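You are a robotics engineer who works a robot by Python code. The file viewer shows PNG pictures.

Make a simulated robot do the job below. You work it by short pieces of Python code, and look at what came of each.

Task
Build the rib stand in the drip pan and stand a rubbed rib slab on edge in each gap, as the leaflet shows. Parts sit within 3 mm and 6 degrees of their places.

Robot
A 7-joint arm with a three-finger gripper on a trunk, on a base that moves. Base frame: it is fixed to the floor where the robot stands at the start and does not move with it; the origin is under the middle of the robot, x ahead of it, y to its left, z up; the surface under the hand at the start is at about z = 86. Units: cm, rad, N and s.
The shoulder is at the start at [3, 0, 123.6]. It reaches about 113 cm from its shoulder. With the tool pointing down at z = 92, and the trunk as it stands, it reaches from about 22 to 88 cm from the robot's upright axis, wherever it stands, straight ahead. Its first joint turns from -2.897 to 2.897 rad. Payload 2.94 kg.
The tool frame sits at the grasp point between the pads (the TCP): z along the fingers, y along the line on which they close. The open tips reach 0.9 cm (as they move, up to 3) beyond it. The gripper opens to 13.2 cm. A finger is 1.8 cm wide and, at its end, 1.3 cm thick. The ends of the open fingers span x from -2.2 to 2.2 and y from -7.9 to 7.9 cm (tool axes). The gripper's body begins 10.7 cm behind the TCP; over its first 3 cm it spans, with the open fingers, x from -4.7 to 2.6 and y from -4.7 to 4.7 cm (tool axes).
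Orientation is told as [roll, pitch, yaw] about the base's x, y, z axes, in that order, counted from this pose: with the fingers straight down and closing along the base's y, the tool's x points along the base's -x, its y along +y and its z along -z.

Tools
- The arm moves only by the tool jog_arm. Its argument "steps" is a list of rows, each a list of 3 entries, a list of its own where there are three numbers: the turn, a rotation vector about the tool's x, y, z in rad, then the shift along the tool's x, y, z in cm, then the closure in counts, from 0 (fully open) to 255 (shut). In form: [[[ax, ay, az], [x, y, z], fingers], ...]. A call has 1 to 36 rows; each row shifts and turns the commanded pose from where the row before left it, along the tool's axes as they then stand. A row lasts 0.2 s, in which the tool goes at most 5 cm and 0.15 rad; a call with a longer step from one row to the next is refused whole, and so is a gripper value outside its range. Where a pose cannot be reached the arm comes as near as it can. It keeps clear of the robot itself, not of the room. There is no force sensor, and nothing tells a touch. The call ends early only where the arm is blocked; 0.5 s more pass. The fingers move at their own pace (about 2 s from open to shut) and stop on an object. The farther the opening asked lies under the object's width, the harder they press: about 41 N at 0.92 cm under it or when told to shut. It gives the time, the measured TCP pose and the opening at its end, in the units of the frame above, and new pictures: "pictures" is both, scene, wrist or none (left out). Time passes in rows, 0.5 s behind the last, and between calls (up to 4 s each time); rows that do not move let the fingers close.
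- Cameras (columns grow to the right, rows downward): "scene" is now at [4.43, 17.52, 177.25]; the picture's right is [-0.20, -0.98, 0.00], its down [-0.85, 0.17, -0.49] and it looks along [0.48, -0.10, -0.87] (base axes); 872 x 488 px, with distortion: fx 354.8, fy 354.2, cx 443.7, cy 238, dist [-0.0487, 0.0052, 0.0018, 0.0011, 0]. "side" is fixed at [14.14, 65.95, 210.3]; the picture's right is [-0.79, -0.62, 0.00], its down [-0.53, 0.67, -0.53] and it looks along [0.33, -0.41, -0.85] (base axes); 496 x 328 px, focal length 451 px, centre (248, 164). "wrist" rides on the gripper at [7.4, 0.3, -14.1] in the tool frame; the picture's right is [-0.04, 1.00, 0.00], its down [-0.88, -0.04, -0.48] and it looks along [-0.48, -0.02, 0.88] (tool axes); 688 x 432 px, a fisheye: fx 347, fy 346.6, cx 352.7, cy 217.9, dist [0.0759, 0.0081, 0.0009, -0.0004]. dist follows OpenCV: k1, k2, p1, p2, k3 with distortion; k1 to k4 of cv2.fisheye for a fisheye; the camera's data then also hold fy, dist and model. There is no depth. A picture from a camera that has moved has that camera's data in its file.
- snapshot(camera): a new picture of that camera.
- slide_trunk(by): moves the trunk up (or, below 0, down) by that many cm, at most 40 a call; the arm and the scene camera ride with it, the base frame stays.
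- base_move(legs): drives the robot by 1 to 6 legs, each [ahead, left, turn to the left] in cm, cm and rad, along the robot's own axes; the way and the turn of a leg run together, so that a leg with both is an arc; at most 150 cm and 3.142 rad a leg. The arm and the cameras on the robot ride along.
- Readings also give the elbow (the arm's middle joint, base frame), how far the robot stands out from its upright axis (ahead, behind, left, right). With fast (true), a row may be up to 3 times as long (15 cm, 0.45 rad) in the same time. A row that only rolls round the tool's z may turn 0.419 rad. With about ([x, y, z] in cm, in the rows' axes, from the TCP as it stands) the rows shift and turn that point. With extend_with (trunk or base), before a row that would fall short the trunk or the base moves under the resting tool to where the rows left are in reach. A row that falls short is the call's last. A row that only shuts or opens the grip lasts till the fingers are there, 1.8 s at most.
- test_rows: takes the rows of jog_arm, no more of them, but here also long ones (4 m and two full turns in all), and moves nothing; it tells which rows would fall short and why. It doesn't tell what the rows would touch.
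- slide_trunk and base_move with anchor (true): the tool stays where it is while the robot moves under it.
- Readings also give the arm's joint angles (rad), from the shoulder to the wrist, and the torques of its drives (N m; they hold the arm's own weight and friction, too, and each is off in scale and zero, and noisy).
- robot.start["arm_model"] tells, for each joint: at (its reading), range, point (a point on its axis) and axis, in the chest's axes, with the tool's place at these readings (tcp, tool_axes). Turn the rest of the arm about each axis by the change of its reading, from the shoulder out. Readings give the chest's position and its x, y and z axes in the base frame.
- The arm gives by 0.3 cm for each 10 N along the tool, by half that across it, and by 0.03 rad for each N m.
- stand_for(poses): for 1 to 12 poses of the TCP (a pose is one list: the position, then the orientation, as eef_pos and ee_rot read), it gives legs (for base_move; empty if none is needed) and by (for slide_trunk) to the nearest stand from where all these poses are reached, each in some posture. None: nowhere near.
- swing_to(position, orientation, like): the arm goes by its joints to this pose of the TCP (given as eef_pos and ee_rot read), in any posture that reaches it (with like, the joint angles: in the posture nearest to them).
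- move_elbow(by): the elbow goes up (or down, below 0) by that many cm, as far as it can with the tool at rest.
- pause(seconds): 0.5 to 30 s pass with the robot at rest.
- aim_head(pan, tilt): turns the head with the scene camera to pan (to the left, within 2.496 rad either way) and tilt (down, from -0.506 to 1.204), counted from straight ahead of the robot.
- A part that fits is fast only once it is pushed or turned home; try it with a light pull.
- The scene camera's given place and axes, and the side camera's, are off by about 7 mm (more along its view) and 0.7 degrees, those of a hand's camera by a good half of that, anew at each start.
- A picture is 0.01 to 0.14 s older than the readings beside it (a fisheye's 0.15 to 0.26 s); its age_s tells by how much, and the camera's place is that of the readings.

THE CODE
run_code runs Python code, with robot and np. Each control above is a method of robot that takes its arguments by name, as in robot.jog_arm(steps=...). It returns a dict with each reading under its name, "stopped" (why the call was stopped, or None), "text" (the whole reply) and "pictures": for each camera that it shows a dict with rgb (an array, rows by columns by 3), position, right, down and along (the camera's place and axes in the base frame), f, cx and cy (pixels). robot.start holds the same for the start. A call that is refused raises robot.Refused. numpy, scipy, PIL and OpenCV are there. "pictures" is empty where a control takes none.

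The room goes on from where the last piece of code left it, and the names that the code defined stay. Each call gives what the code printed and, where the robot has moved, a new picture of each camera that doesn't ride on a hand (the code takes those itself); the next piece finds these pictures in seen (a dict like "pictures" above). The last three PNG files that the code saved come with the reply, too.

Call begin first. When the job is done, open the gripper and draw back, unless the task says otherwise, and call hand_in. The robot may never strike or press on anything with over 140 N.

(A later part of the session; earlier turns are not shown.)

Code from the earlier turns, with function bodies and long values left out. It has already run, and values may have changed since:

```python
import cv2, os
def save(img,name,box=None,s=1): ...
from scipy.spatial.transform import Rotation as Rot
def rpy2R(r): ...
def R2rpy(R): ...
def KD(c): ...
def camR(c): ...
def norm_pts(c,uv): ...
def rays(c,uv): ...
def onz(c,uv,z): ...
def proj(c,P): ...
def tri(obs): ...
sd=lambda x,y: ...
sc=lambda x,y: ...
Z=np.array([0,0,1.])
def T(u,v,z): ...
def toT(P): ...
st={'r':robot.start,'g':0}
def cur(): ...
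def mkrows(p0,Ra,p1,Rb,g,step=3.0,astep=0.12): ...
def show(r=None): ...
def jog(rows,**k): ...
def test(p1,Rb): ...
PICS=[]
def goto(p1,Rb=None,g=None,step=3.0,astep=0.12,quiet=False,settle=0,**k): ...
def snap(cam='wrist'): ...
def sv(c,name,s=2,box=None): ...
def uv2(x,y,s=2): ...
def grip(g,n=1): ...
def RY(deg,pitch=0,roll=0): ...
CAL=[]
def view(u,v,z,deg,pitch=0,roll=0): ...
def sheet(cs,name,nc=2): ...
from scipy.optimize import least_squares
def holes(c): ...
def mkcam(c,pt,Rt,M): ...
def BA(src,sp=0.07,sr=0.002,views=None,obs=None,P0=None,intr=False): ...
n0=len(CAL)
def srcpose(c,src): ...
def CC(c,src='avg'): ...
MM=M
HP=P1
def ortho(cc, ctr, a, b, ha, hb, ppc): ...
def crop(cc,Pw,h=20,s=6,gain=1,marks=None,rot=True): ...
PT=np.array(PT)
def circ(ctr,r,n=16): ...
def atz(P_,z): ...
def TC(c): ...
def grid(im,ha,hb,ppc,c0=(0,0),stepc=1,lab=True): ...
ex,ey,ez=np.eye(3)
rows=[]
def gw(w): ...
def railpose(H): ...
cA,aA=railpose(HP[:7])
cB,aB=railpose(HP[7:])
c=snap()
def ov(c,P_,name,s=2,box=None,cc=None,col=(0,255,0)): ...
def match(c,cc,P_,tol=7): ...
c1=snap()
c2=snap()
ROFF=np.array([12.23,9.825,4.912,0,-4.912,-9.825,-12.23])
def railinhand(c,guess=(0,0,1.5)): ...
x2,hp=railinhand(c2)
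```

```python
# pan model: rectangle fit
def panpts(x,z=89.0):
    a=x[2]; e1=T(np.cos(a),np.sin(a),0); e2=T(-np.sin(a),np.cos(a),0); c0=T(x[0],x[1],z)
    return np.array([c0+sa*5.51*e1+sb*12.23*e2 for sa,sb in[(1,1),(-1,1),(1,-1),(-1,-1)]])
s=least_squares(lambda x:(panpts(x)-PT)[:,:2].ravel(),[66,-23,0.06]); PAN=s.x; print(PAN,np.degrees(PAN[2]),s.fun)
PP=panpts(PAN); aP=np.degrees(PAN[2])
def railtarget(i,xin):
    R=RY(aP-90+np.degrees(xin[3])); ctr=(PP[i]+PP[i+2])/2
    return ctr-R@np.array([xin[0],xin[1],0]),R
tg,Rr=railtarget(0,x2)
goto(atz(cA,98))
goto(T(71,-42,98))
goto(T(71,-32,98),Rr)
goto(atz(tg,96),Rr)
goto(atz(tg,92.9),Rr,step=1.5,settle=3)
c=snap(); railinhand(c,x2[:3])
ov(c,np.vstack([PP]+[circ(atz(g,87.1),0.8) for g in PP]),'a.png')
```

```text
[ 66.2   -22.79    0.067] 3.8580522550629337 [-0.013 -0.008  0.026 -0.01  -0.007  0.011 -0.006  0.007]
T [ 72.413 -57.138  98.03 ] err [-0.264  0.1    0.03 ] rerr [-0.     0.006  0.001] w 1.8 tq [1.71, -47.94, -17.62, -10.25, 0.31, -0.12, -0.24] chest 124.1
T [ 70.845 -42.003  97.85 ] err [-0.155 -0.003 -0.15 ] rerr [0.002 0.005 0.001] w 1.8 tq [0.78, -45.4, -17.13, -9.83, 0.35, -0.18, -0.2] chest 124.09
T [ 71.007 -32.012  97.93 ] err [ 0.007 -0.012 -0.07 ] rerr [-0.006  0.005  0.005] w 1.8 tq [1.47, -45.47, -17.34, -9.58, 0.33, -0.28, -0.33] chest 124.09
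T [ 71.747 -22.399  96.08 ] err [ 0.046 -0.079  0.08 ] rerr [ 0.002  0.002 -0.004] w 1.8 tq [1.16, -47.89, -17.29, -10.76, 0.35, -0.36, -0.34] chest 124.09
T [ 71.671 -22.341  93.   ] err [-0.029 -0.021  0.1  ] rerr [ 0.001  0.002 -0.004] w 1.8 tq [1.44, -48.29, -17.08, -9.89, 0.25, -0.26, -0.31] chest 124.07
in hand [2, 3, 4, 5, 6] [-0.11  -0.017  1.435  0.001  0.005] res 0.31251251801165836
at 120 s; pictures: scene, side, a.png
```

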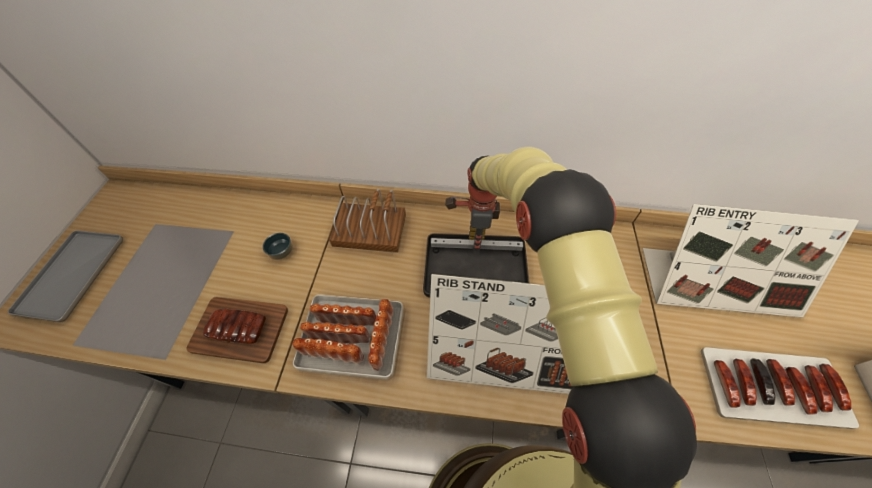

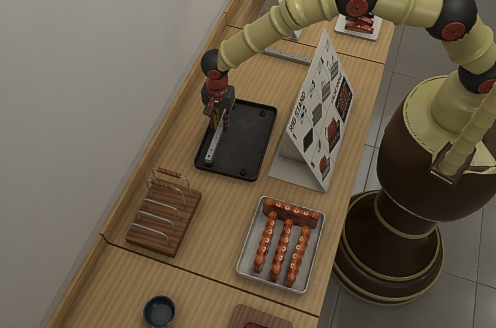

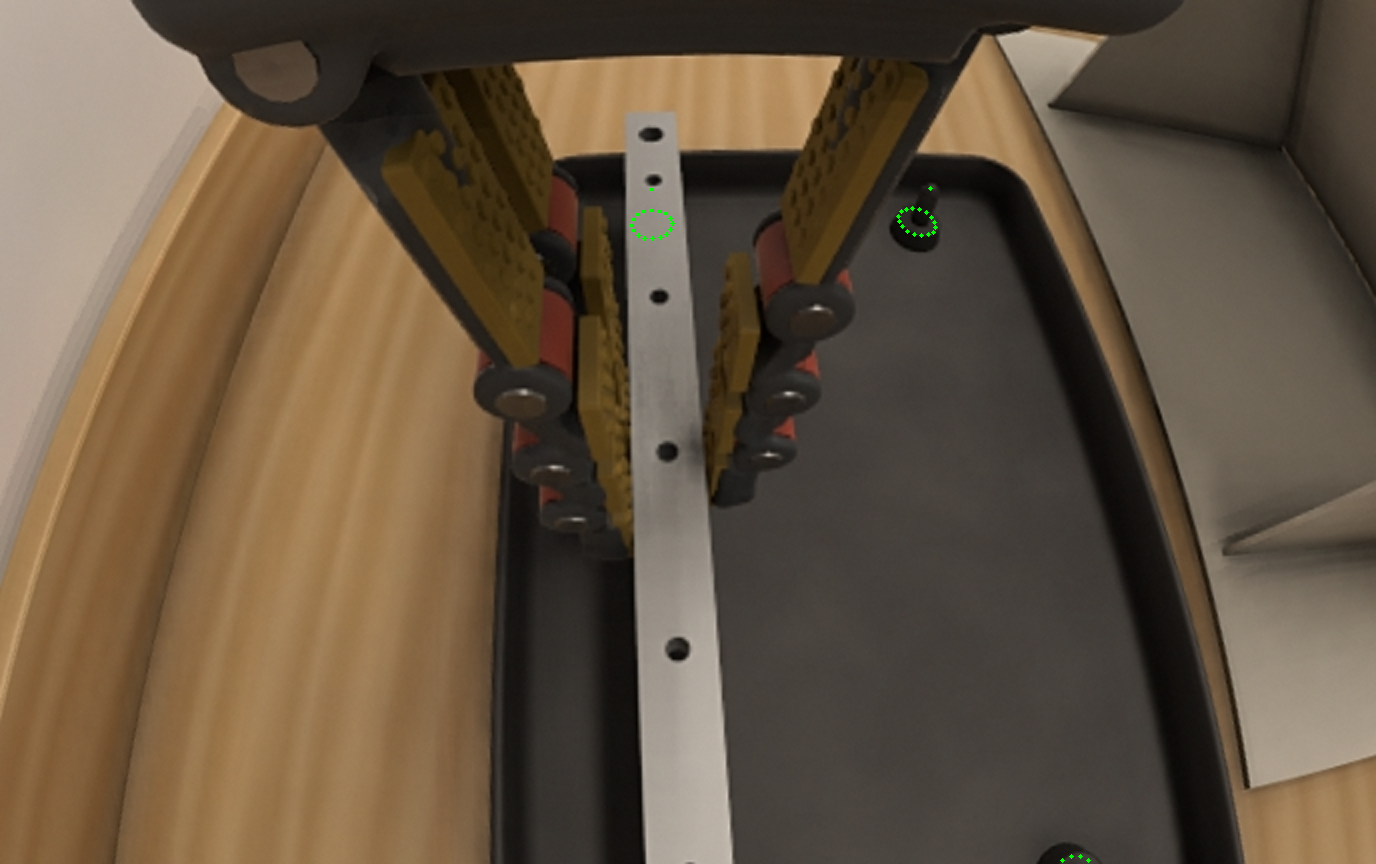

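```python
def descend(tg,zs,lim=7.0,R=None):
    base=None
    for z in zs:
        r=goto(atz(tg,z),R,step=0.5,settle=1,quiet=True); tq=np.array(r['joint torques']); pm,Rm=cur()
        if base is None: base=tq
        print('z',round(z,2),'err',toT(pm-st['cmd'][0]),'rerr',toT(Rot.from_matrix(Rm@st['cmd'][1].T).as_rotvec()),'dtq',tq-base,'w',r['grip_width'])
        if tq[1]-base[1]>lim: print('contact'); return False
    return True
a=crop(CC(c),atz(PP[3],88),22,8,3,np.vstack([PP[3:],circ(atz(PP[3],87.1),0.8)]))
descend(tg,[92.6,92.2,91.9,91.6,91.3,91.0,90.7])
c=snap(); railinhand(c,x2[:3])
b=crop(CC(c),atz(PP[3],88),22,8,3,np.vstack([PP[3:],circ(atz(PP[3],87.1),0.8)]))
save(np.hstack([a,b,crop(CC(c),PP[2],22,8,1.5,PP[2:3])]),'b.png')
ov(c,PP,'a.png')
```

```text
z 92.6 err [ 0.106 -0.058 -0.06 ] rerr [ 0.001  0.003 -0.004] dtq [0. 0. 0. 0. 0. 0. 0.] w 1.8
z 92.2 err [-0.017 -0.015  0.07 ] rerr [ 0.001  0.003 -0.004] dtq [ 0.29 -1.03 -0.07  0.49  0.01  0.06  0.  ] w 1.8
z 91.9 err [-0.042  0.004 -0.01 ] rerr [ 0.001  0.002 -0.002] dtq [ 0.29 -0.72 -0.12  0.88  0.08  0.12  0.04] w 1.8
z 91.6 err [ 0.01   0.092 -0.01 ] rerr [ 0.001  0.003 -0.004] dtq [ 0.27 -0.39 -0.51  0.36  0.12 -0.02  0.01] w 1.8
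z 91.3 err [ 0.059 -0.073  0.04 ] rerr [ 0.001  0.002 -0.002] dtq [-0.05 -0.61  0.34  0.78  0.04  0.16 -0.04] w 1.8
z 91.0 err [-0.112 -0.046  0.06 ] rerr [-0.003 -0.001  0.   ] dtq [-0.18 -0.32  0.28  1.39 -0.02  0.19  0.03] w 1.8
z 90.7 err [-0.036 -0.104 -0.01 ] rerr [ 0.001  0.004 -0.003] dtq [ 0.97 -1.54 -0.08  0.79 -0.11  0.05 -0.06] w 1.8
in hand [2, 3, 4, 5, 6] [-0.11  -0.017  1.435 -0.001  0.005] res 0.30464349949392044
at 125 s; pictures: scene, side, b.png, a.png
```

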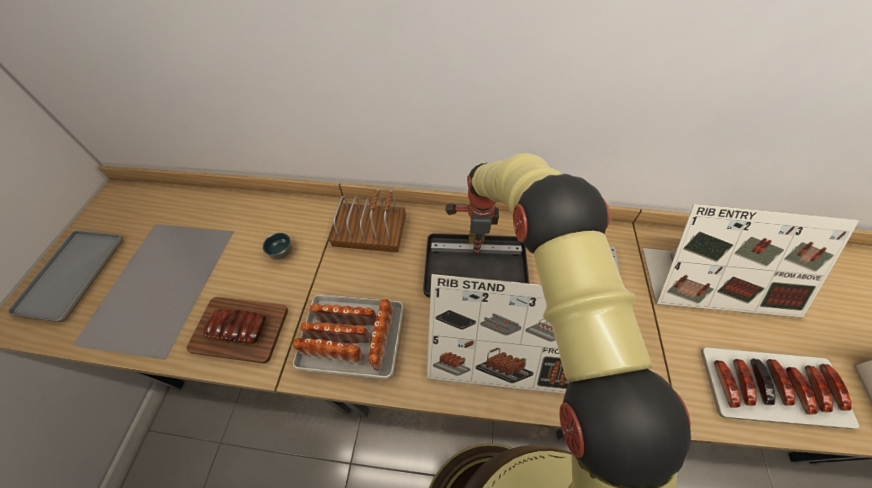

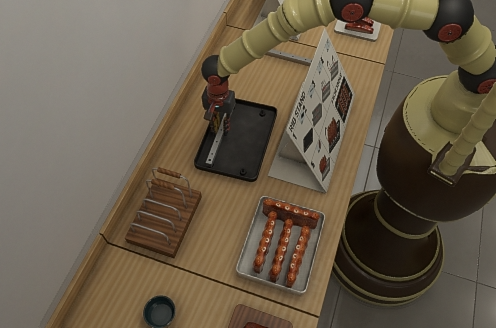

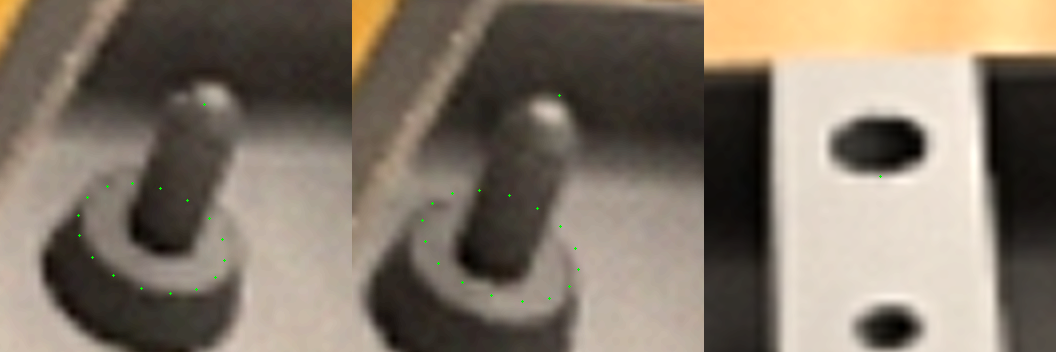

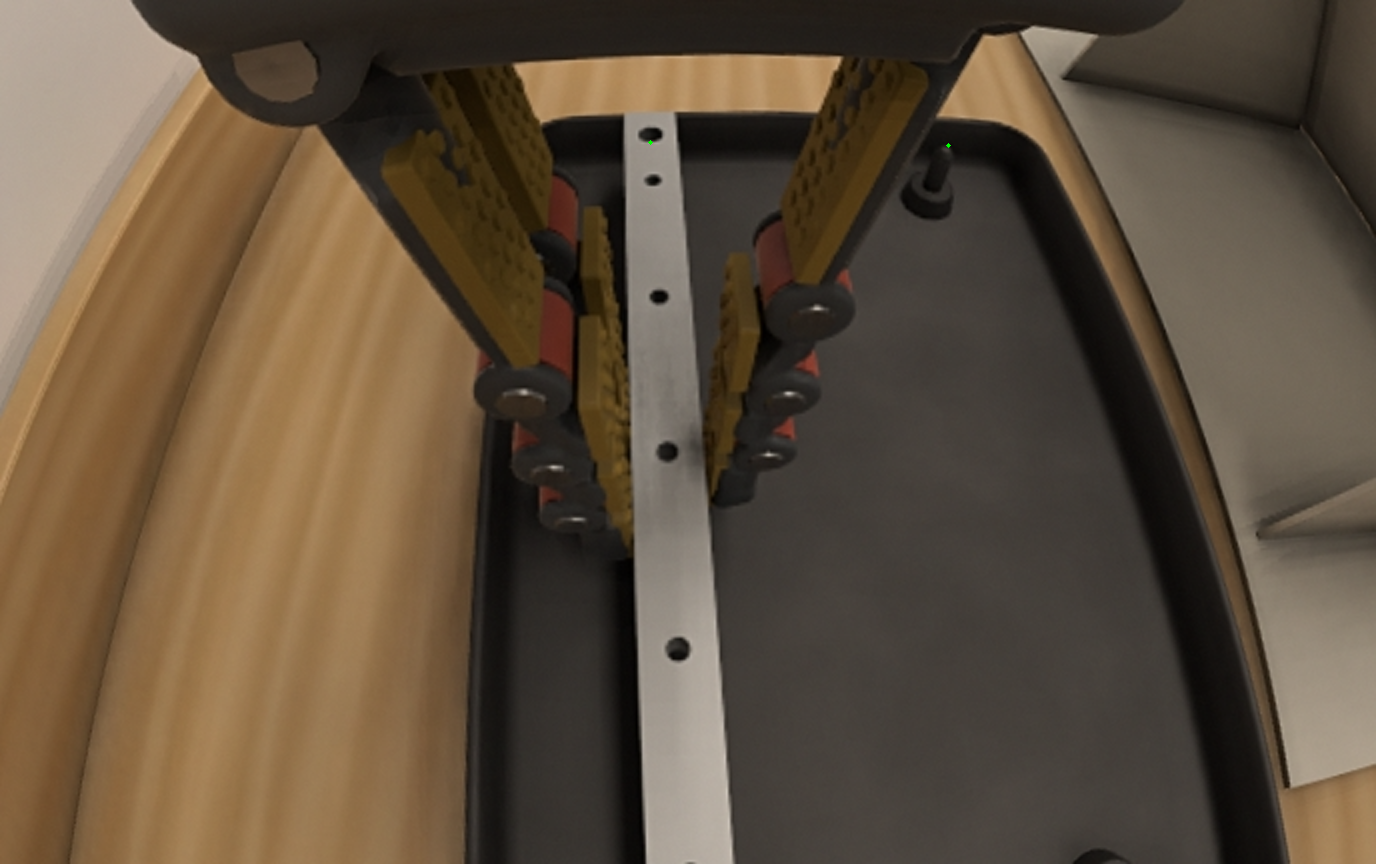

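```python
descend(tg,[90.6,90.45,90.3,90.15,90.0,89.85,89.7,89.55],lim=13)
c=snap(); railinhand(c,x2[:3]); print(toT(srcpose(c,'cam')[0]),toT(c['tool'][0]))
save(np.hstack([crop(CC(c),atz(PP[3],88),22,8,3,np.vstack([PP[3:],circ(atz(PP[3],87.1),0.8)])),crop(CC(c),PP[2],22,8,1.5,PP[2:3])]),'b.png')
```

```text
z 90.6 err [-0.036 -0.104  0.13 ] rerr [ 0.001  0.004 -0.003] dtq [0. 0. 0. 0. 0. 0. 0.] w 1.8
z 90.45 err [-0.049 -0.11   0.07 ] rerr [ 0.003  0.003 -0.003] dtq [ 0.52  1.32  1.37  0.69 -0.16 -0.04 -0.02] w 1.8
z 90.3 err [-0.04  -0.113  0.21 ] rerr [ 0.003  0.003 -0.003] dtq [ 1.36  4.84  1.47  0.91 -0.1  -0.27 -0.02] w 1.8
z 90.15 err [-0.03  -0.116  0.36 ] rerr [ 0.001  0.003 -0.003] dtq [-0.36  7.97  2.96  1.45  0.03 -0.54  0.07] w 1.8
z 90.0 err [-0.018 -0.11   0.51 ] rerr [ 0.001  0.003 -0.003] dtq [-0.4   9.72  3.73  1.69  0.08 -0.85  0.01] w 1.8
z 89.85 err [-0.027 -0.107  0.66 ] rerr [ 0.001  0.001 -0.003] dtq [-0.47 12.44  5.02  1.7   0.26 -0.85  0.04] w 1.8
z 89.7 err [-0.027 -0.107  0.81 ] rerr [ 0.001  0.001 -0.003] dtq [ 1.21 16.35  6.46  3.19 -0.22 -1.01  0.01] w 1.8
contact
in hand [2, 3, 4, 5, 6] [-0.109 -0.023  1.423 -0.001  0.002] res 0.3260269147315853
[ 71.751 -22.401  90.502] [ 71.674 -22.426  90.51 ]
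at 129 s; pictures: scene, side, b.png
```

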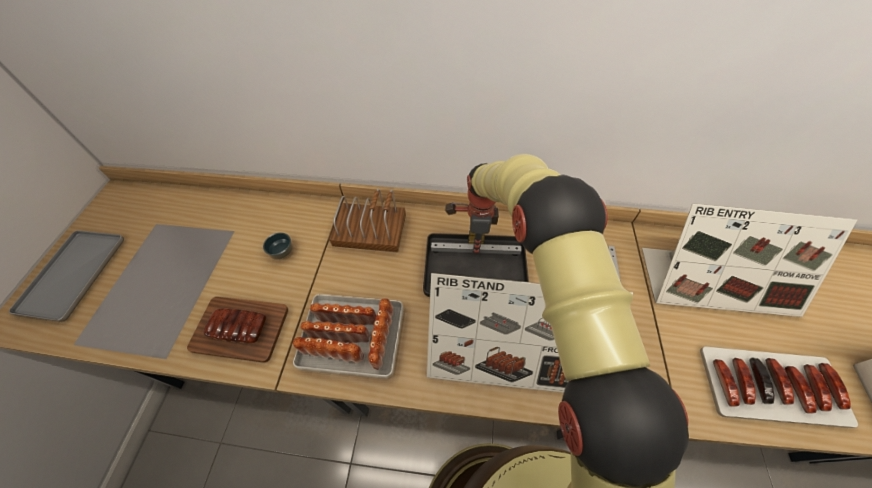

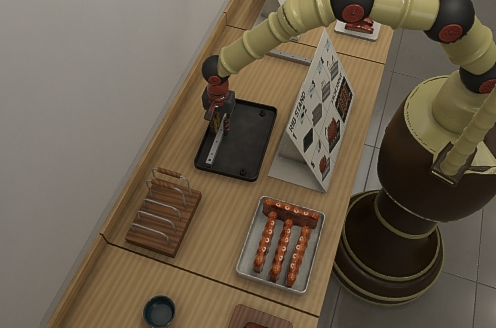

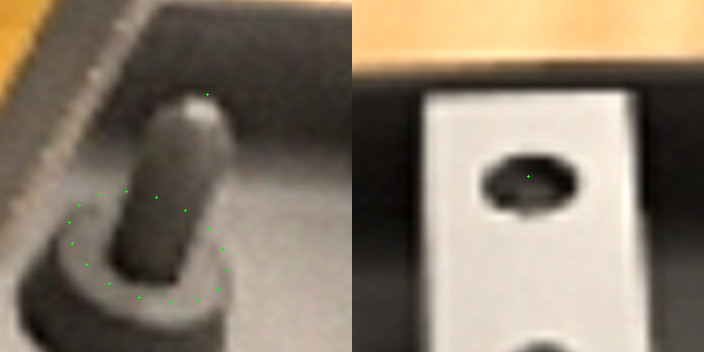

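```python
goto(atz(tg,90.45),step=0.5,settle=1)
grip(gw(4.0))
goto(atz(tg,97),step=2)
goto(T(66,-20,98),RY(-45),g=0)
goto(T(66,-20,95),RY(-45,-0.45),settle=3); ca=snap()
goto(T(67,-25,96),RY(0,-0.2),settle=3); cb=snap()
sv(ca,'a.png');sv(cb,'b.png')
e1=T(np.cos(PAN[2]),np.sin(PAN[2]),0); e2=T(-np.sin(PAN[2]),np.cos(PAN[2]),0)
ims=[]
for c,i in((ca,2),(cb,2),(cb,0)):
    im=ortho(CC(c),atz(PP[i]-0.9*e1,88),-e2,Z,3,3,70); im=np.clip(im*1.8,0,255).astype(np.uint8); ims.append(grid(im,3,3,70,(0,88),0.5))
save(np.hstack(ims),'c.png')
```

```text
T [ 71.696 -22.424  90.51 ] err [-0.005 -0.104  0.06 ] rerr [ 0.001  0.002 -0.003] w 1.8 tq [2.64, -46.42, -15.97, -9.28, -0.24, -0.36, -0.07] chest 124.09
T [ 71.515 -22.425  97.09 ] err [-0.185 -0.105  0.09 ] rerr [ 0.001  0.002 -0.003] w 3.93 tq [1.66, -45.4, -16.76, -10.15, 0.2, -0.26, -0.26] chest 124.1
T [ 66.024 -20.037  98.12 ] err [ 0.024 -0.037  0.12 ] rerr [0.001 0.    0.002] w 13.19 tq [1.04, -41.65, -16.13, -9.99, 0.3, -0.26, -0.24] chest 124.11
T [ 65.853 -20.073  95.16 ] err [-0.147 -0.073  0.16 ] rerr [-0.     0.006  0.002] w 13.19 tq [0.93, -39.41, -15.61, -9.24, -0.24, -0.15, -0.25] chest 124.12
T [ 66.841 -25.004  96.1  ] err [-0.159 -0.004  0.1  ] rerr [ 0.    -0.002  0.001] w 13.19 tq [2.01, -39.12, -15.34, -9.17, 0.25, -0.59, -0.22] chest 124.11
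at 137 s; pictures: scene, side, a.png, b.png, c.png
```

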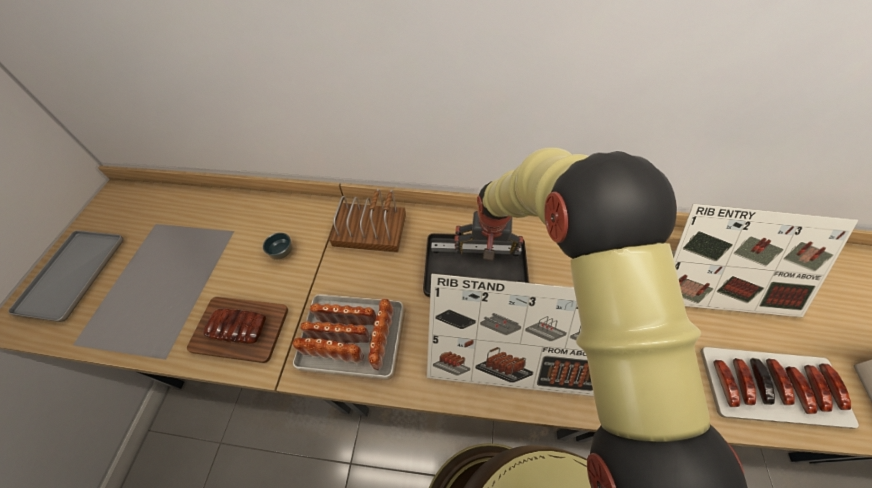

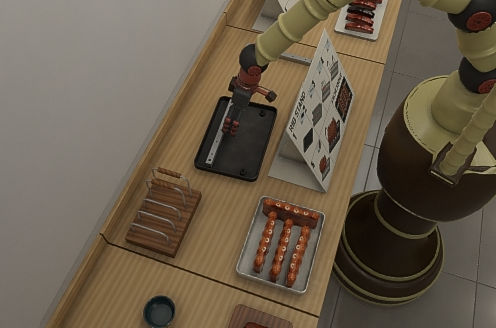

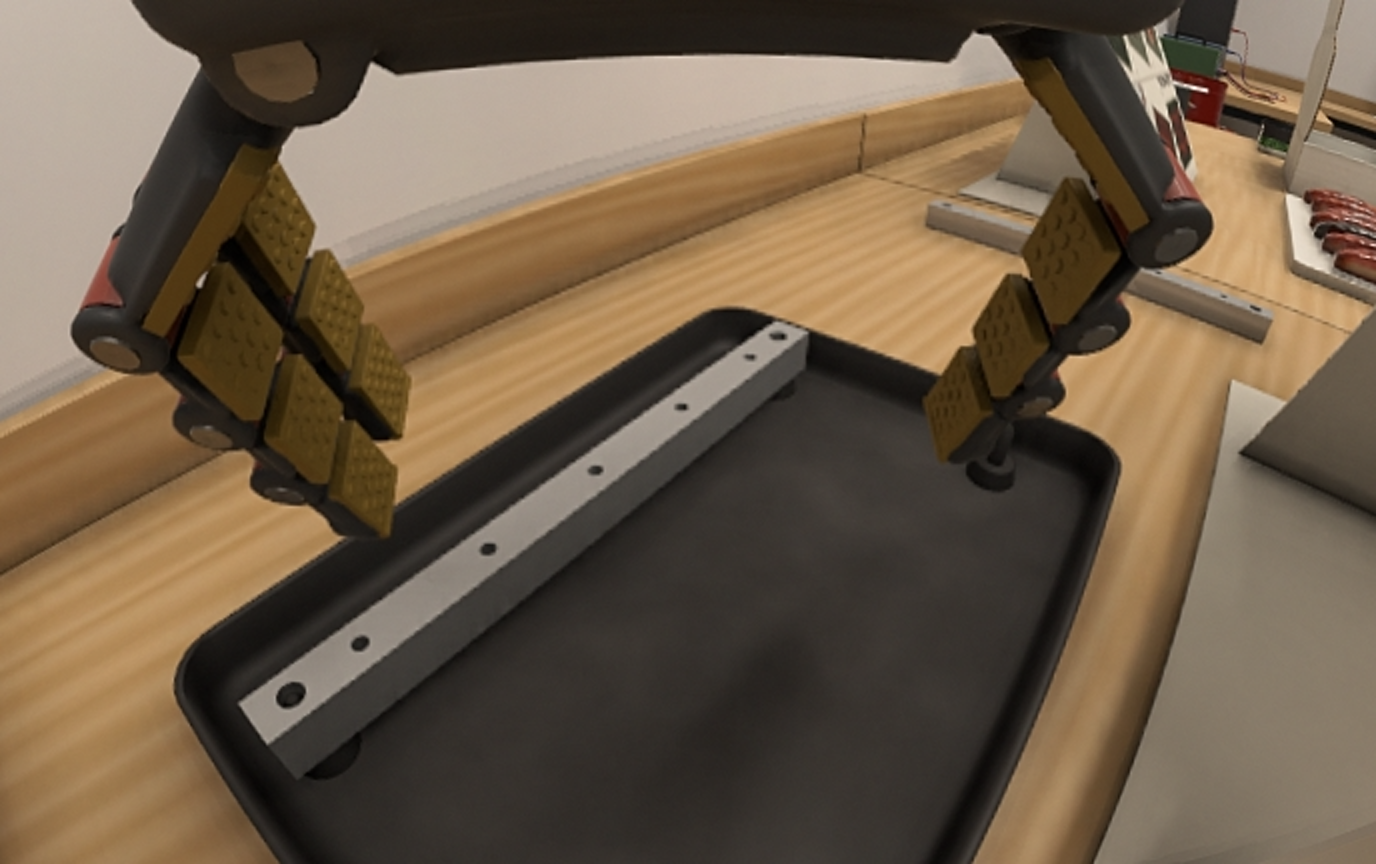

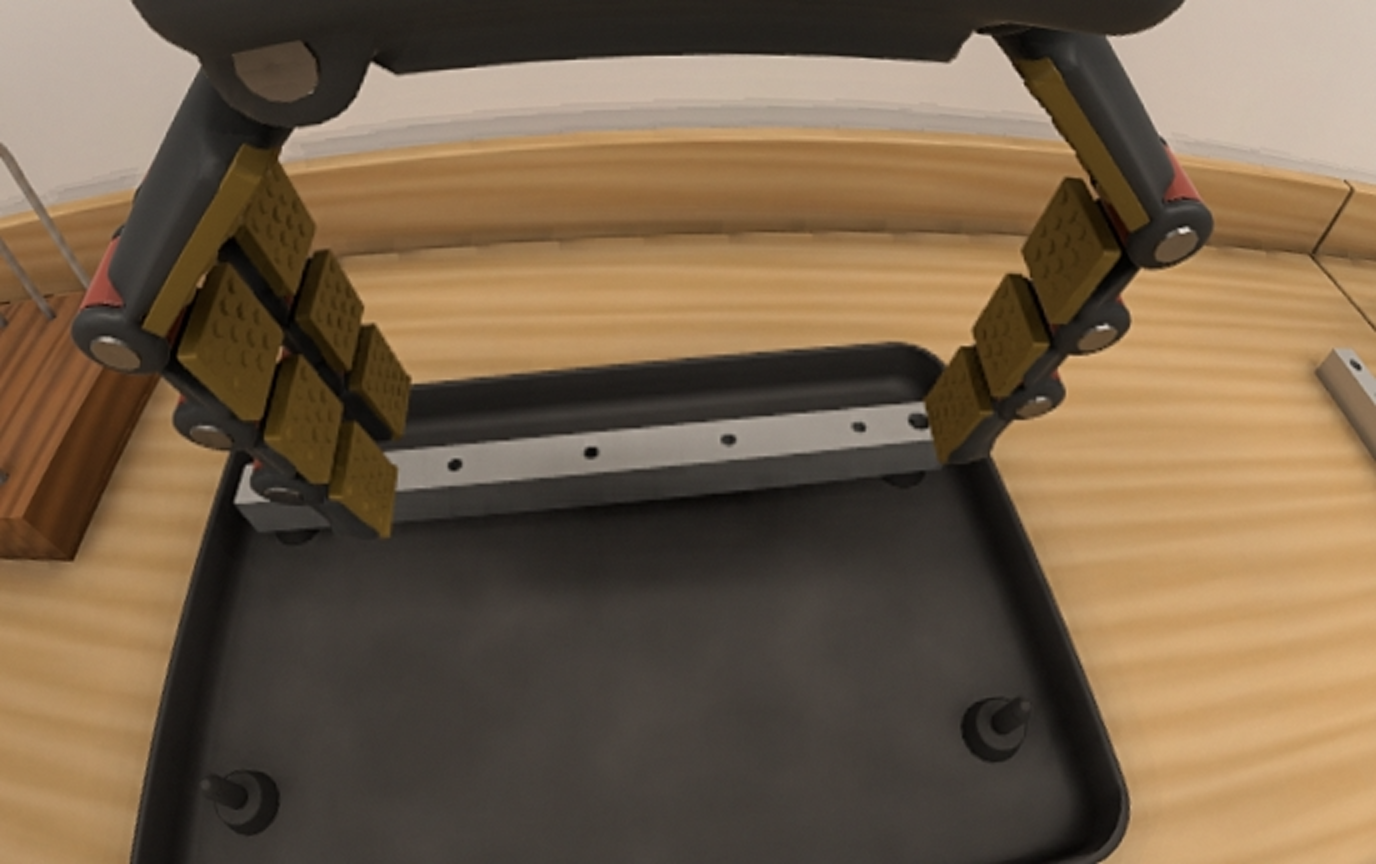

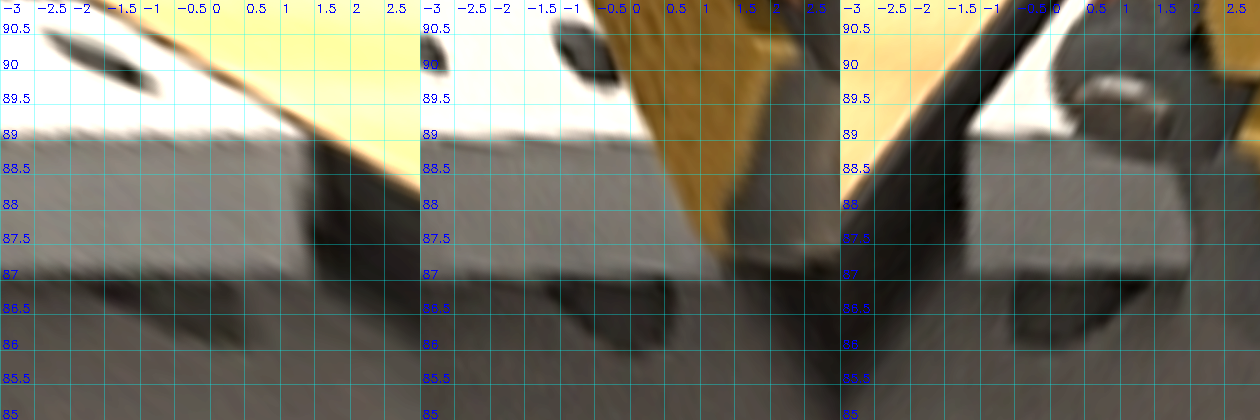

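```python
rv=lambda x,y:np.array([687.-x,431.-y])
c7=CC(CAL[n0+7]); c3=CC(PICS[3],'cam')
print(toT(onz(c7,rv(371,360),86)),toT(onz(c3,rv(429,368),86)),toT(onz(c7,rv(391,162),112)),toT(onz(c3,rv(475,160),112)))
goto(T(68,-30,100),RY(0),g=gw(4.6))
goto(T(67,-60,100))
goto(atz(cB,95),RY(aB),settle=3)
c=snap(); ov(c,HP[7:],'a.png')
for j,q in match(c,CC(c),HP): print(j,toT(onz(CC(c),q,HP[j,2])[0]-HP[j]))
```

```text
[[ 59.977 -75.076  86.   ]] [[ 59.921 -75.256  86.   ]] [[ 75.247 -74.923 112.   ]] [[ 75.335 -75.007 112.   ]]
T [ 67.921 -29.976 100.26 ] err [-0.079  0.024  0.26 ] rerr [ 0.003  0.004 -0.002] w 8.95 tq [1.47, -43.61, -15.12, -9.1, 0.4, -0.24, -0.28] chest 124.26
T [ 67.029 -60.118 100.1  ] err [ 0.029 -0.118  0.1  ] rerr [ 0.001  0.004 -0.002] w 4.57 tq [0.35, -43.48, -15.45, -9.29, 0.26, -0.27, -0.16] chest 124.16
T [ 64.094 -64.036  95.18 ] err [ 0.138 -0.014  0.18 ] rerr [ 0.     0.005 -0.001] w 4.57 tq [1.03, -42.28, -15.55, -9.27, 0.14, -0.08, -0.23] chest 124.17
8 [0.001 0.123 0.   ]
9 [-0.003  0.123  0.   ]
10 [0.001 0.129 0.   ]
11 [-0.022  0.134  0.   ]
12 [-0.013  0.135  0.   ]
13 [-0.012  0.136  0.   ]
at 143 s; pictures: scene, side, a.png
```

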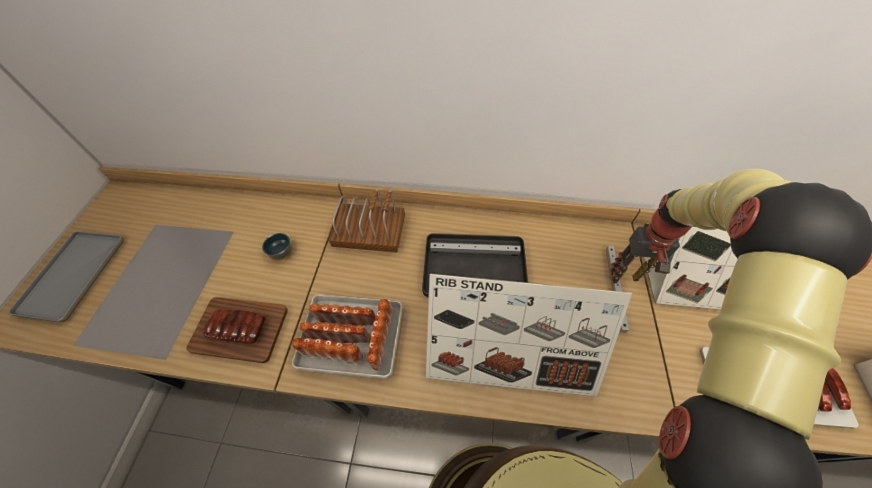

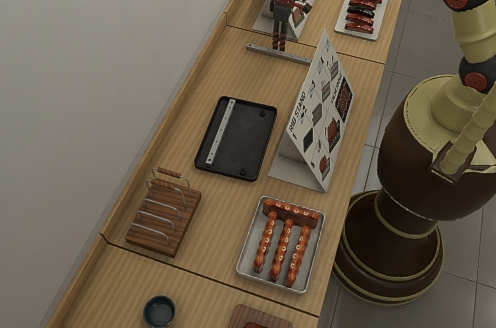

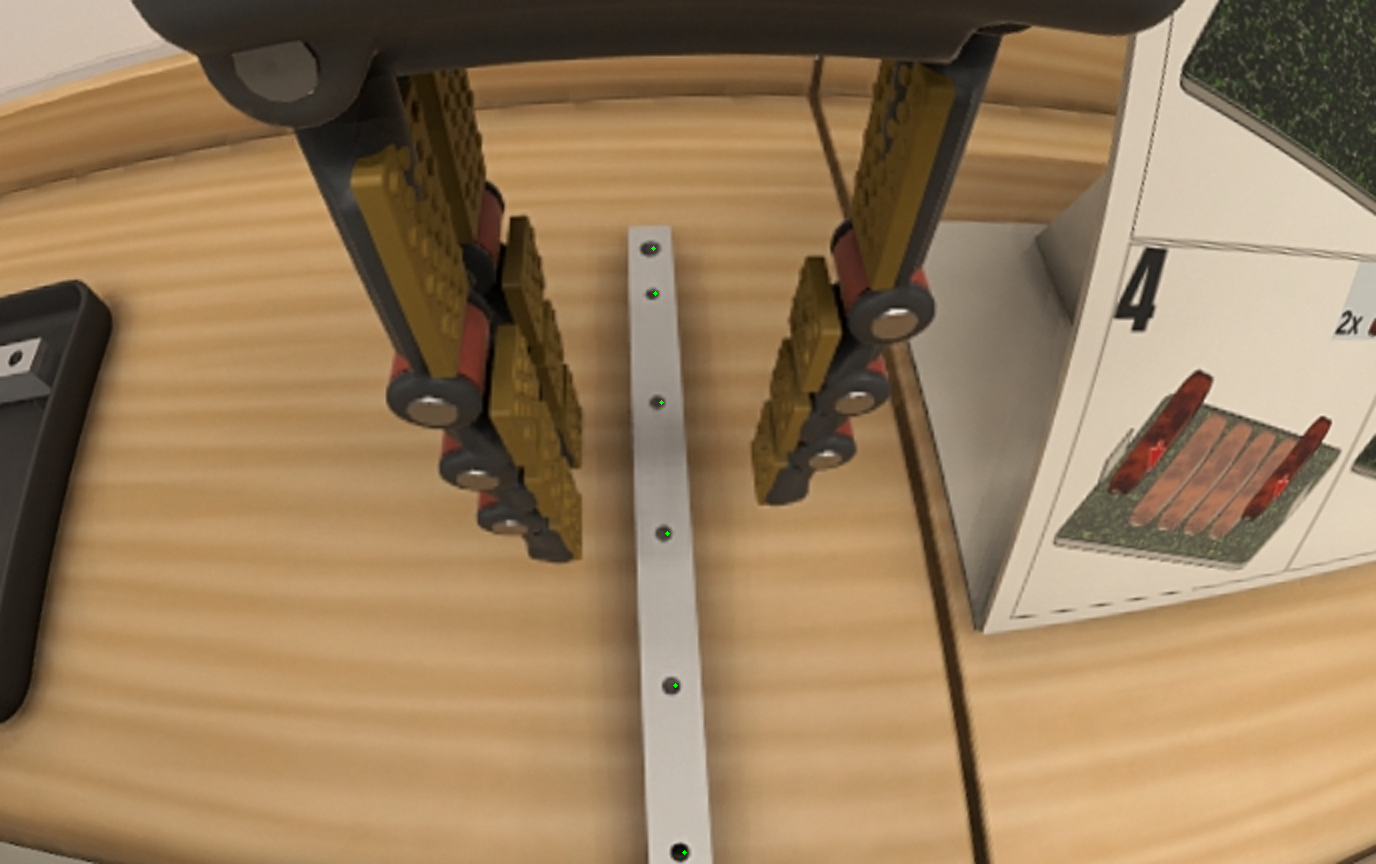

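```python
def rebase(d): st['cmd']=(st['cmd'][0]+d,st['cmd'][1])
rebase(T(0,-0.08,0.12))
goto(atz(cB,90.5),step=1.5,settle=1)
goto(atz(cB,89.3),step=0.6,settle=2)
print(grip(gw(2.4)),grip(gw(0.8),2))
goto(atz(cB,94),step=1.0,settle=3)
c2=snap(); x2,hp=railinhand(c2)
tg,Rr=railtarget(1,x2)
goto(T(71,-58,98))
goto(T(71,-42,98))
goto(T(70,-32,98),Rr)
goto(atz(tg,97),Rr)
goto(atz(tg,93.1),Rr,step=1.5,settle=3)
c=snap(); railinhand(c,x2[:3])
def seats(x,z=89.05):
    Pp=panpts(x,z); return np.array([(Pp[i]+Pp[i+2])/2+o*(Pp[i]-Pp[i+2])/24.46 for i in(0,1) for o in ROFF])
ST=seats(PAN)
ov(c,ST[:7],'a.png')
for j,q in match(c,CC(c),ST[:7]): print(j,toT(onz(CC(c),q,ST[j,2])[0]-ST[j]))
```

```text
T [ 64.013 -63.934  90.46 ] err [ 0.057  0.088 -0.04 ] rerr [0.    0.007 0.001] w 4.57 tq [1.35, -44.2, -15.14, -8.22, 0.28, -0.23, -0.2] chest 124.17
T [ 63.97  -64.088  89.25 ] err [ 0.014 -0.066 -0.05 ] rerr [ 0.001  0.006 -0.   ] w 4.57 tq [1.22, -43.85, -14.77, -8.52, 0.25, -0.15, -0.2] chest 124.17
2.34 1.8
T [ 63.881 -63.857  93.98 ] err [-0.075  0.165 -0.02 ] rerr [-0.    -0.002  0.001] w 1.8 tq [1.45, -45.23, -15.93, -8.74, 0.18, -0.28, -0.32] chest 124.16
in hand [2, 3, 4, 5, 6] [-0.104 -0.015  1.237 -0.    -0.003] res 0.12998574464728563
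T [ 71.105 -57.925  97.97 ] err [ 0.105  0.075 -0.03 ] rerr [-0.002 -0.002  0.001] w 1.8 tq [1.24, -48.18, -17.27, -10.1, 0.29, -0.16, -0.25] chest 124.08
T [ 71.063 -42.046  97.87 ] err [ 0.063 -0.046 -0.13 ] rerr [-0.    -0.002  0.001] w 1.8 tq [0.68, -46.83, -16.61, -10.31, 0.34, -0.26, -0.23] chest 123.96
T [ 70.013 -32.071  97.95 ] err [ 0.013 -0.071 -0.05 ] rerr [-0.003  0.001  0.002] w 1.8 tq [1.55, -45.17, -17.1, -9.8, 0.29, -0.24, -0.34] chest 124.75
T [ 60.686 -22.916  97.13 ] err [-0.024  0.14   0.13 ] rerr [-0.003  0.001  0.002] w 1.8 tq [0.95, -39.16, -16.15, -9.51, 0.16, -0.3, -0.2] chest 123.96
T [ 60.664 -22.855  93.17 ] err [-0.046  0.2    0.07 ] rerr [-0.003  0.001  0.002] w 1.8 tq [1.16, -41.74, -15.53, -8.18, 0.23, -0.35, -0.27] chest 123.96
in hand [2, 3, 4, 5, 6] [-0.116 -0.025  1.276 -0.001 -0.   ] res 0.2138722468136507
1 [ 0.179 -0.093  0.   ]
2 [ 0.164 -0.118  0.   ]
3 [ 0.151 -0.141  0.   ]
4 [ 0.128 -0.157  0.   ]
5 [ 0.121 -0.18   0.   ]
6 [ 0.166 -0.129  0.   ]
at 161 s; pictures: scene, side, a.png
```

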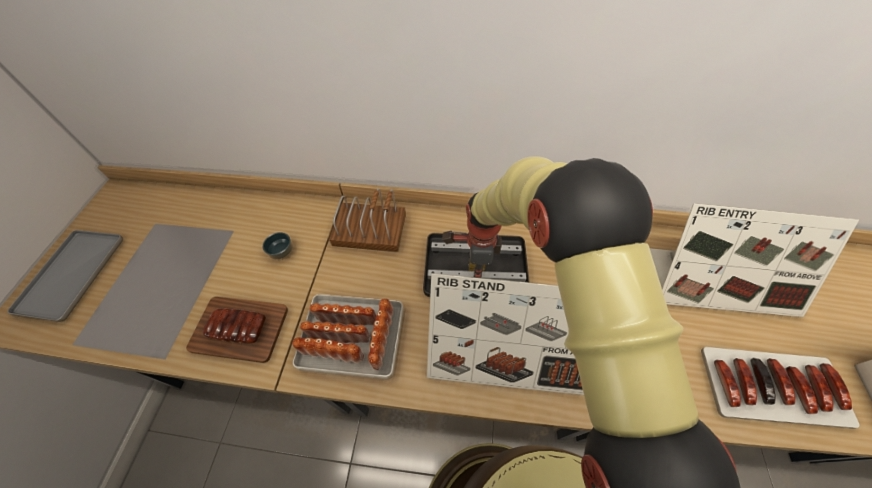

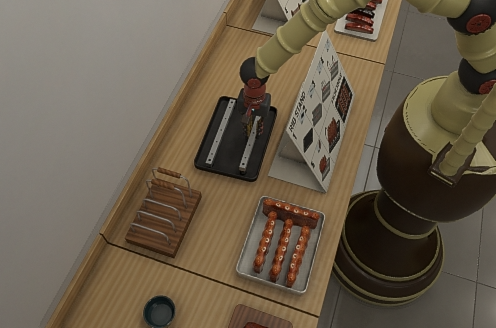

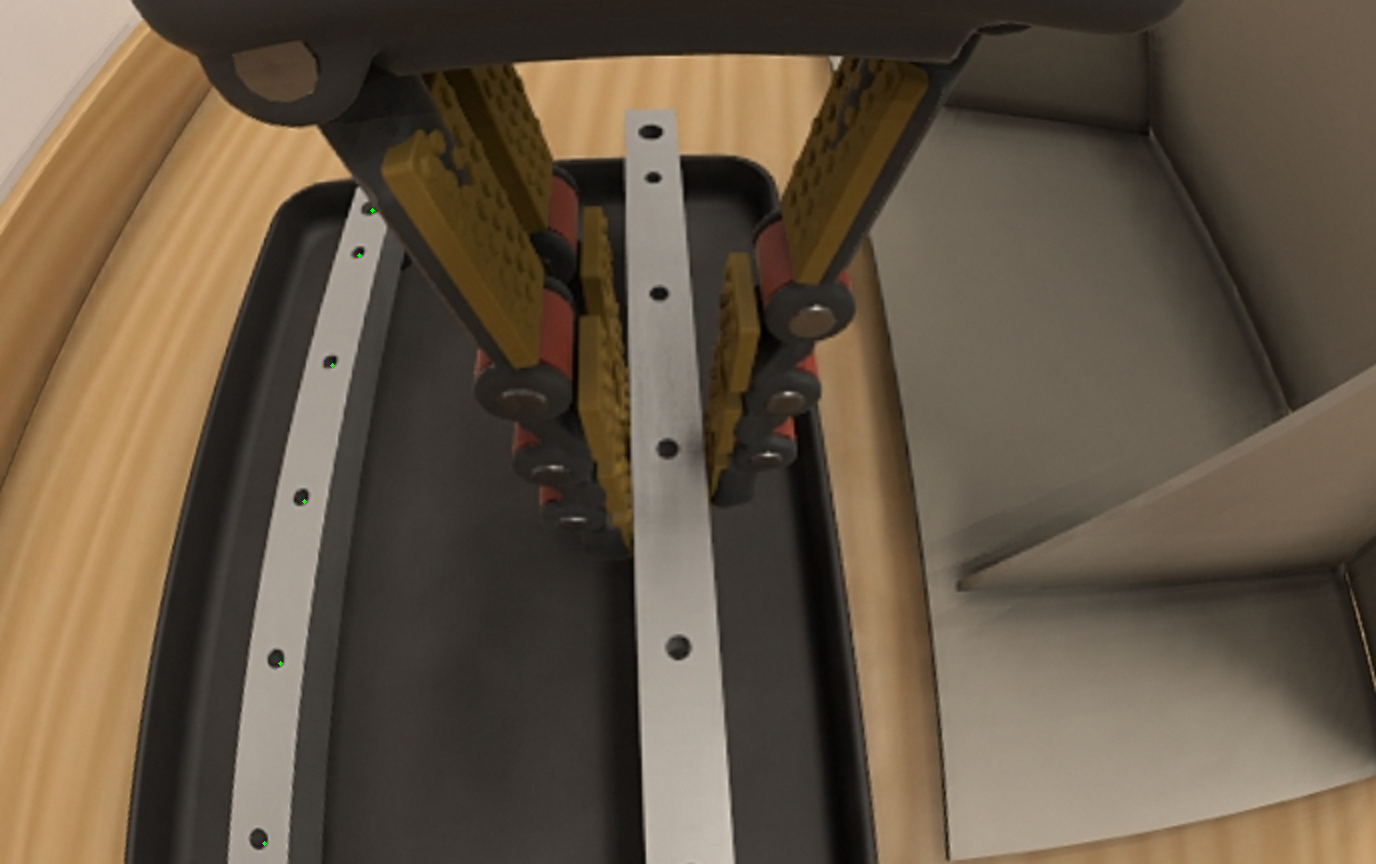

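```python
def locate(c,P_,tol=9,sr=0.002,verbose=True):
    pt,Rt=srcpose(c,'avg'); m=match(c,CC(c),P_,tol)
    js=np.array([j for j,q in m]); uv=np.array([q for j,q in m])
    for it in range(2):
        f=lambda x:np.r_[((proj(mkcam(c,pt+x[:3],Rot.from_rotvec(x[3:]).as_matrix()@Rt,MM),P_[js])-uv)/0.25).ravel(),x[:3]/0.3,x[3:5]/sr,x[5]/0.01]
        s=least_squares(f,np.zeros(6),loss='soft_l1'); e=np.linalg.norm(s.fun[:-6].reshape(-1,2),axis=1)*0.25
        if it==0: js=js[e<0.8]; uv=uv[e<0.8]
    p1=pt+s.x[:3]; R1=Rot.from_rotvec(s.x[3:]).as_matrix()@Rt
    if verbose: print('locate',js,'res',e.max().round(2),'T',toT(p1),'vs cmd',toT(p1-c['cmd'][0]),toT(Rot.from_matrix(R1@c['cmd'][1].T).as_rotvec()))
    return p1,R1
p1,R1=locate(c,ST[:7])
xin,hp=railinhand(c,x2[:3])
print(toT(p1+(hp[[0,6]]+[0,0,2])@R1.T), toT(PP[[1,3]]))
```

```text
locate [1 2 3 4 5 6] res 0.76 T [ 60.586 -22.883  93.105] vs cmd [-0.124  0.173  0.005] [-0.004  0.     0.005]
in hand [2, 3, 4, 5, 6] [-0.116 -0.025  1.276 -0.001 -0.   ] res 0.2138722468136507
[[ 59.686 -10.816  89.782]
 [ 61.453 -35.212  89.878]] [[ 59.879 -10.958  89.   ]
 [ 61.525 -35.363  89.   ]]
at 161 s; pictures: none, as the robot has not moved
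```

```python
rebase(T(-0.1,0.13,0)); 
Rr2=Rot.from_rotvec([0,0,-0.004]).as_matrix()@Rr
goto(atz(tg,92.7),Rr2,settle=2)
c=snap(); p1,R1=locate(c,ST[:7]); print(toT(p1+(hp[[0,6]]+[0,0,2])@R1.T-PP[[1,3]]))
descend(tg,[92.5,92.1,91.8,91.5,91.2,90.9,90.6,90.4,90.2,90.0,89.8,89.6],lim=11)
c=snap(); railinhand(c,x2[:3]); p1,R1=locate(c,ST[:7]); print(toT(p1+(hp[[0,6]])@R1.T-ST[[7,13]]))
sv(c,'a.png')
```

```text
T [ 60.841 -23.234  92.66 ] err [ 0.131 -0.178 -0.04 ] rerr [-0.002  0.002  0.   ] w 1.8 tq [1.03, -41.04, -15.85, -9.57, 0.14, -0.19, -0.18] chest 123.96
locate [1 2 3 4 5 6] res 0.46 T [ 60.758 -23.048  92.563] vs cmd [ 0.049  0.008 -0.137] [-0.004  0.002  0.   ]
[[ 0.073 -0.017  0.24 ]
 [-0.006 -0.022  0.335]]
z 92.5 err [ 0.05  -0.044 -0.02 ] rerr [-0.002  0.003  0.   ] dtq [0. 0. 0. 0. 0. 0. 0.] w 1.8
z 92.1 err [-0.011 -0.129 -0.1  ] rerr [-0.002  0.002  0.001] dtq [-0.52 -0.26  0.62  0.13 -0.12  0.   -0.06] w 1.8
z 91.8 err [-0.042 -0.097 -0.09 ] rerr [-0.002  0.004  0.001] dtq [ 0.53  1.36  0.06 -0.32 -0.12 -0.06 -0.05] w 1.8
z 91.5 err [ 0.076  0.    -0.03 ] rerr [-0.002  0.004  0.001] dtq [ 1.17  0.22  0.31 -0.17 -0.21 -0.32 -0.02] w 1.8
z 91.2 err [ 0.028 -0.047 -0.02 ] rerr [-0.002  0.001  0.001] dtq [ 1.47  0.78  0.76  0.98 -0.37  0.03  0.1 ] w 1.8
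z 90.9 err [ 0.085 -0.035 -0.05 ] rerr [-0.002  0.003  0.001] dtq [ 0.86  0.3   0.92  0.22 -0.35 -0.19 -0.04] w 1.8
z 90.6 err [ 0.12  -0.026 -0.06 ] rerr [-0.002  0.003  0.001] dtq [ 1.29 -0.61  0.35  0.13 -0.37 -0.3   0.07] w 1.8
z 90.4 err [ 0.154 -0.08   0.08 ] rerr [-0.002  0.003  0.001] dtq [ 2.26  3.36  0.67 -0.26 -0.45 -0.42  0.06] w 1.8
z 90.2 err [ 0.154 -0.08   0.28 ] rerr [-0.002  0.003  0.001] dtq [ 1.63  6.22  2.02  0.4  -0.18 -0.76 -0.08] w 1.8
z 90.0 err [ 0.167 -0.074  0.48 ] rerr [-0.002  0.003  0.001] dtq [ 1.72  8.89  3.13  0.42 -0.43 -1.14  0.05] w 1.8
z 89.8 err [ 0.167 -0.074  0.67 ] rerr [-0.004  0.005  0.001] dtq [ 1.78 11.59  3.45  0.18 -0.2  -1.43 -0.04] w 1.8
contact
in hand [2, 3, 4, 5, 6] [-0.114 -0.031  1.272 -0.003 -0.003] res 0.20888811000673968
locate [1 2 3 4 5] res 0.22 T [ 60.724 -23.071  90.339] vs cmd [ 0.014 -0.015  0.539] [-0.002  0.004  0.005]
[[-0.02  -0.032 -0.007]
 [ 0.018 -0.03   0.033]]
at 167 s; pictures: scene, side, a.png
```

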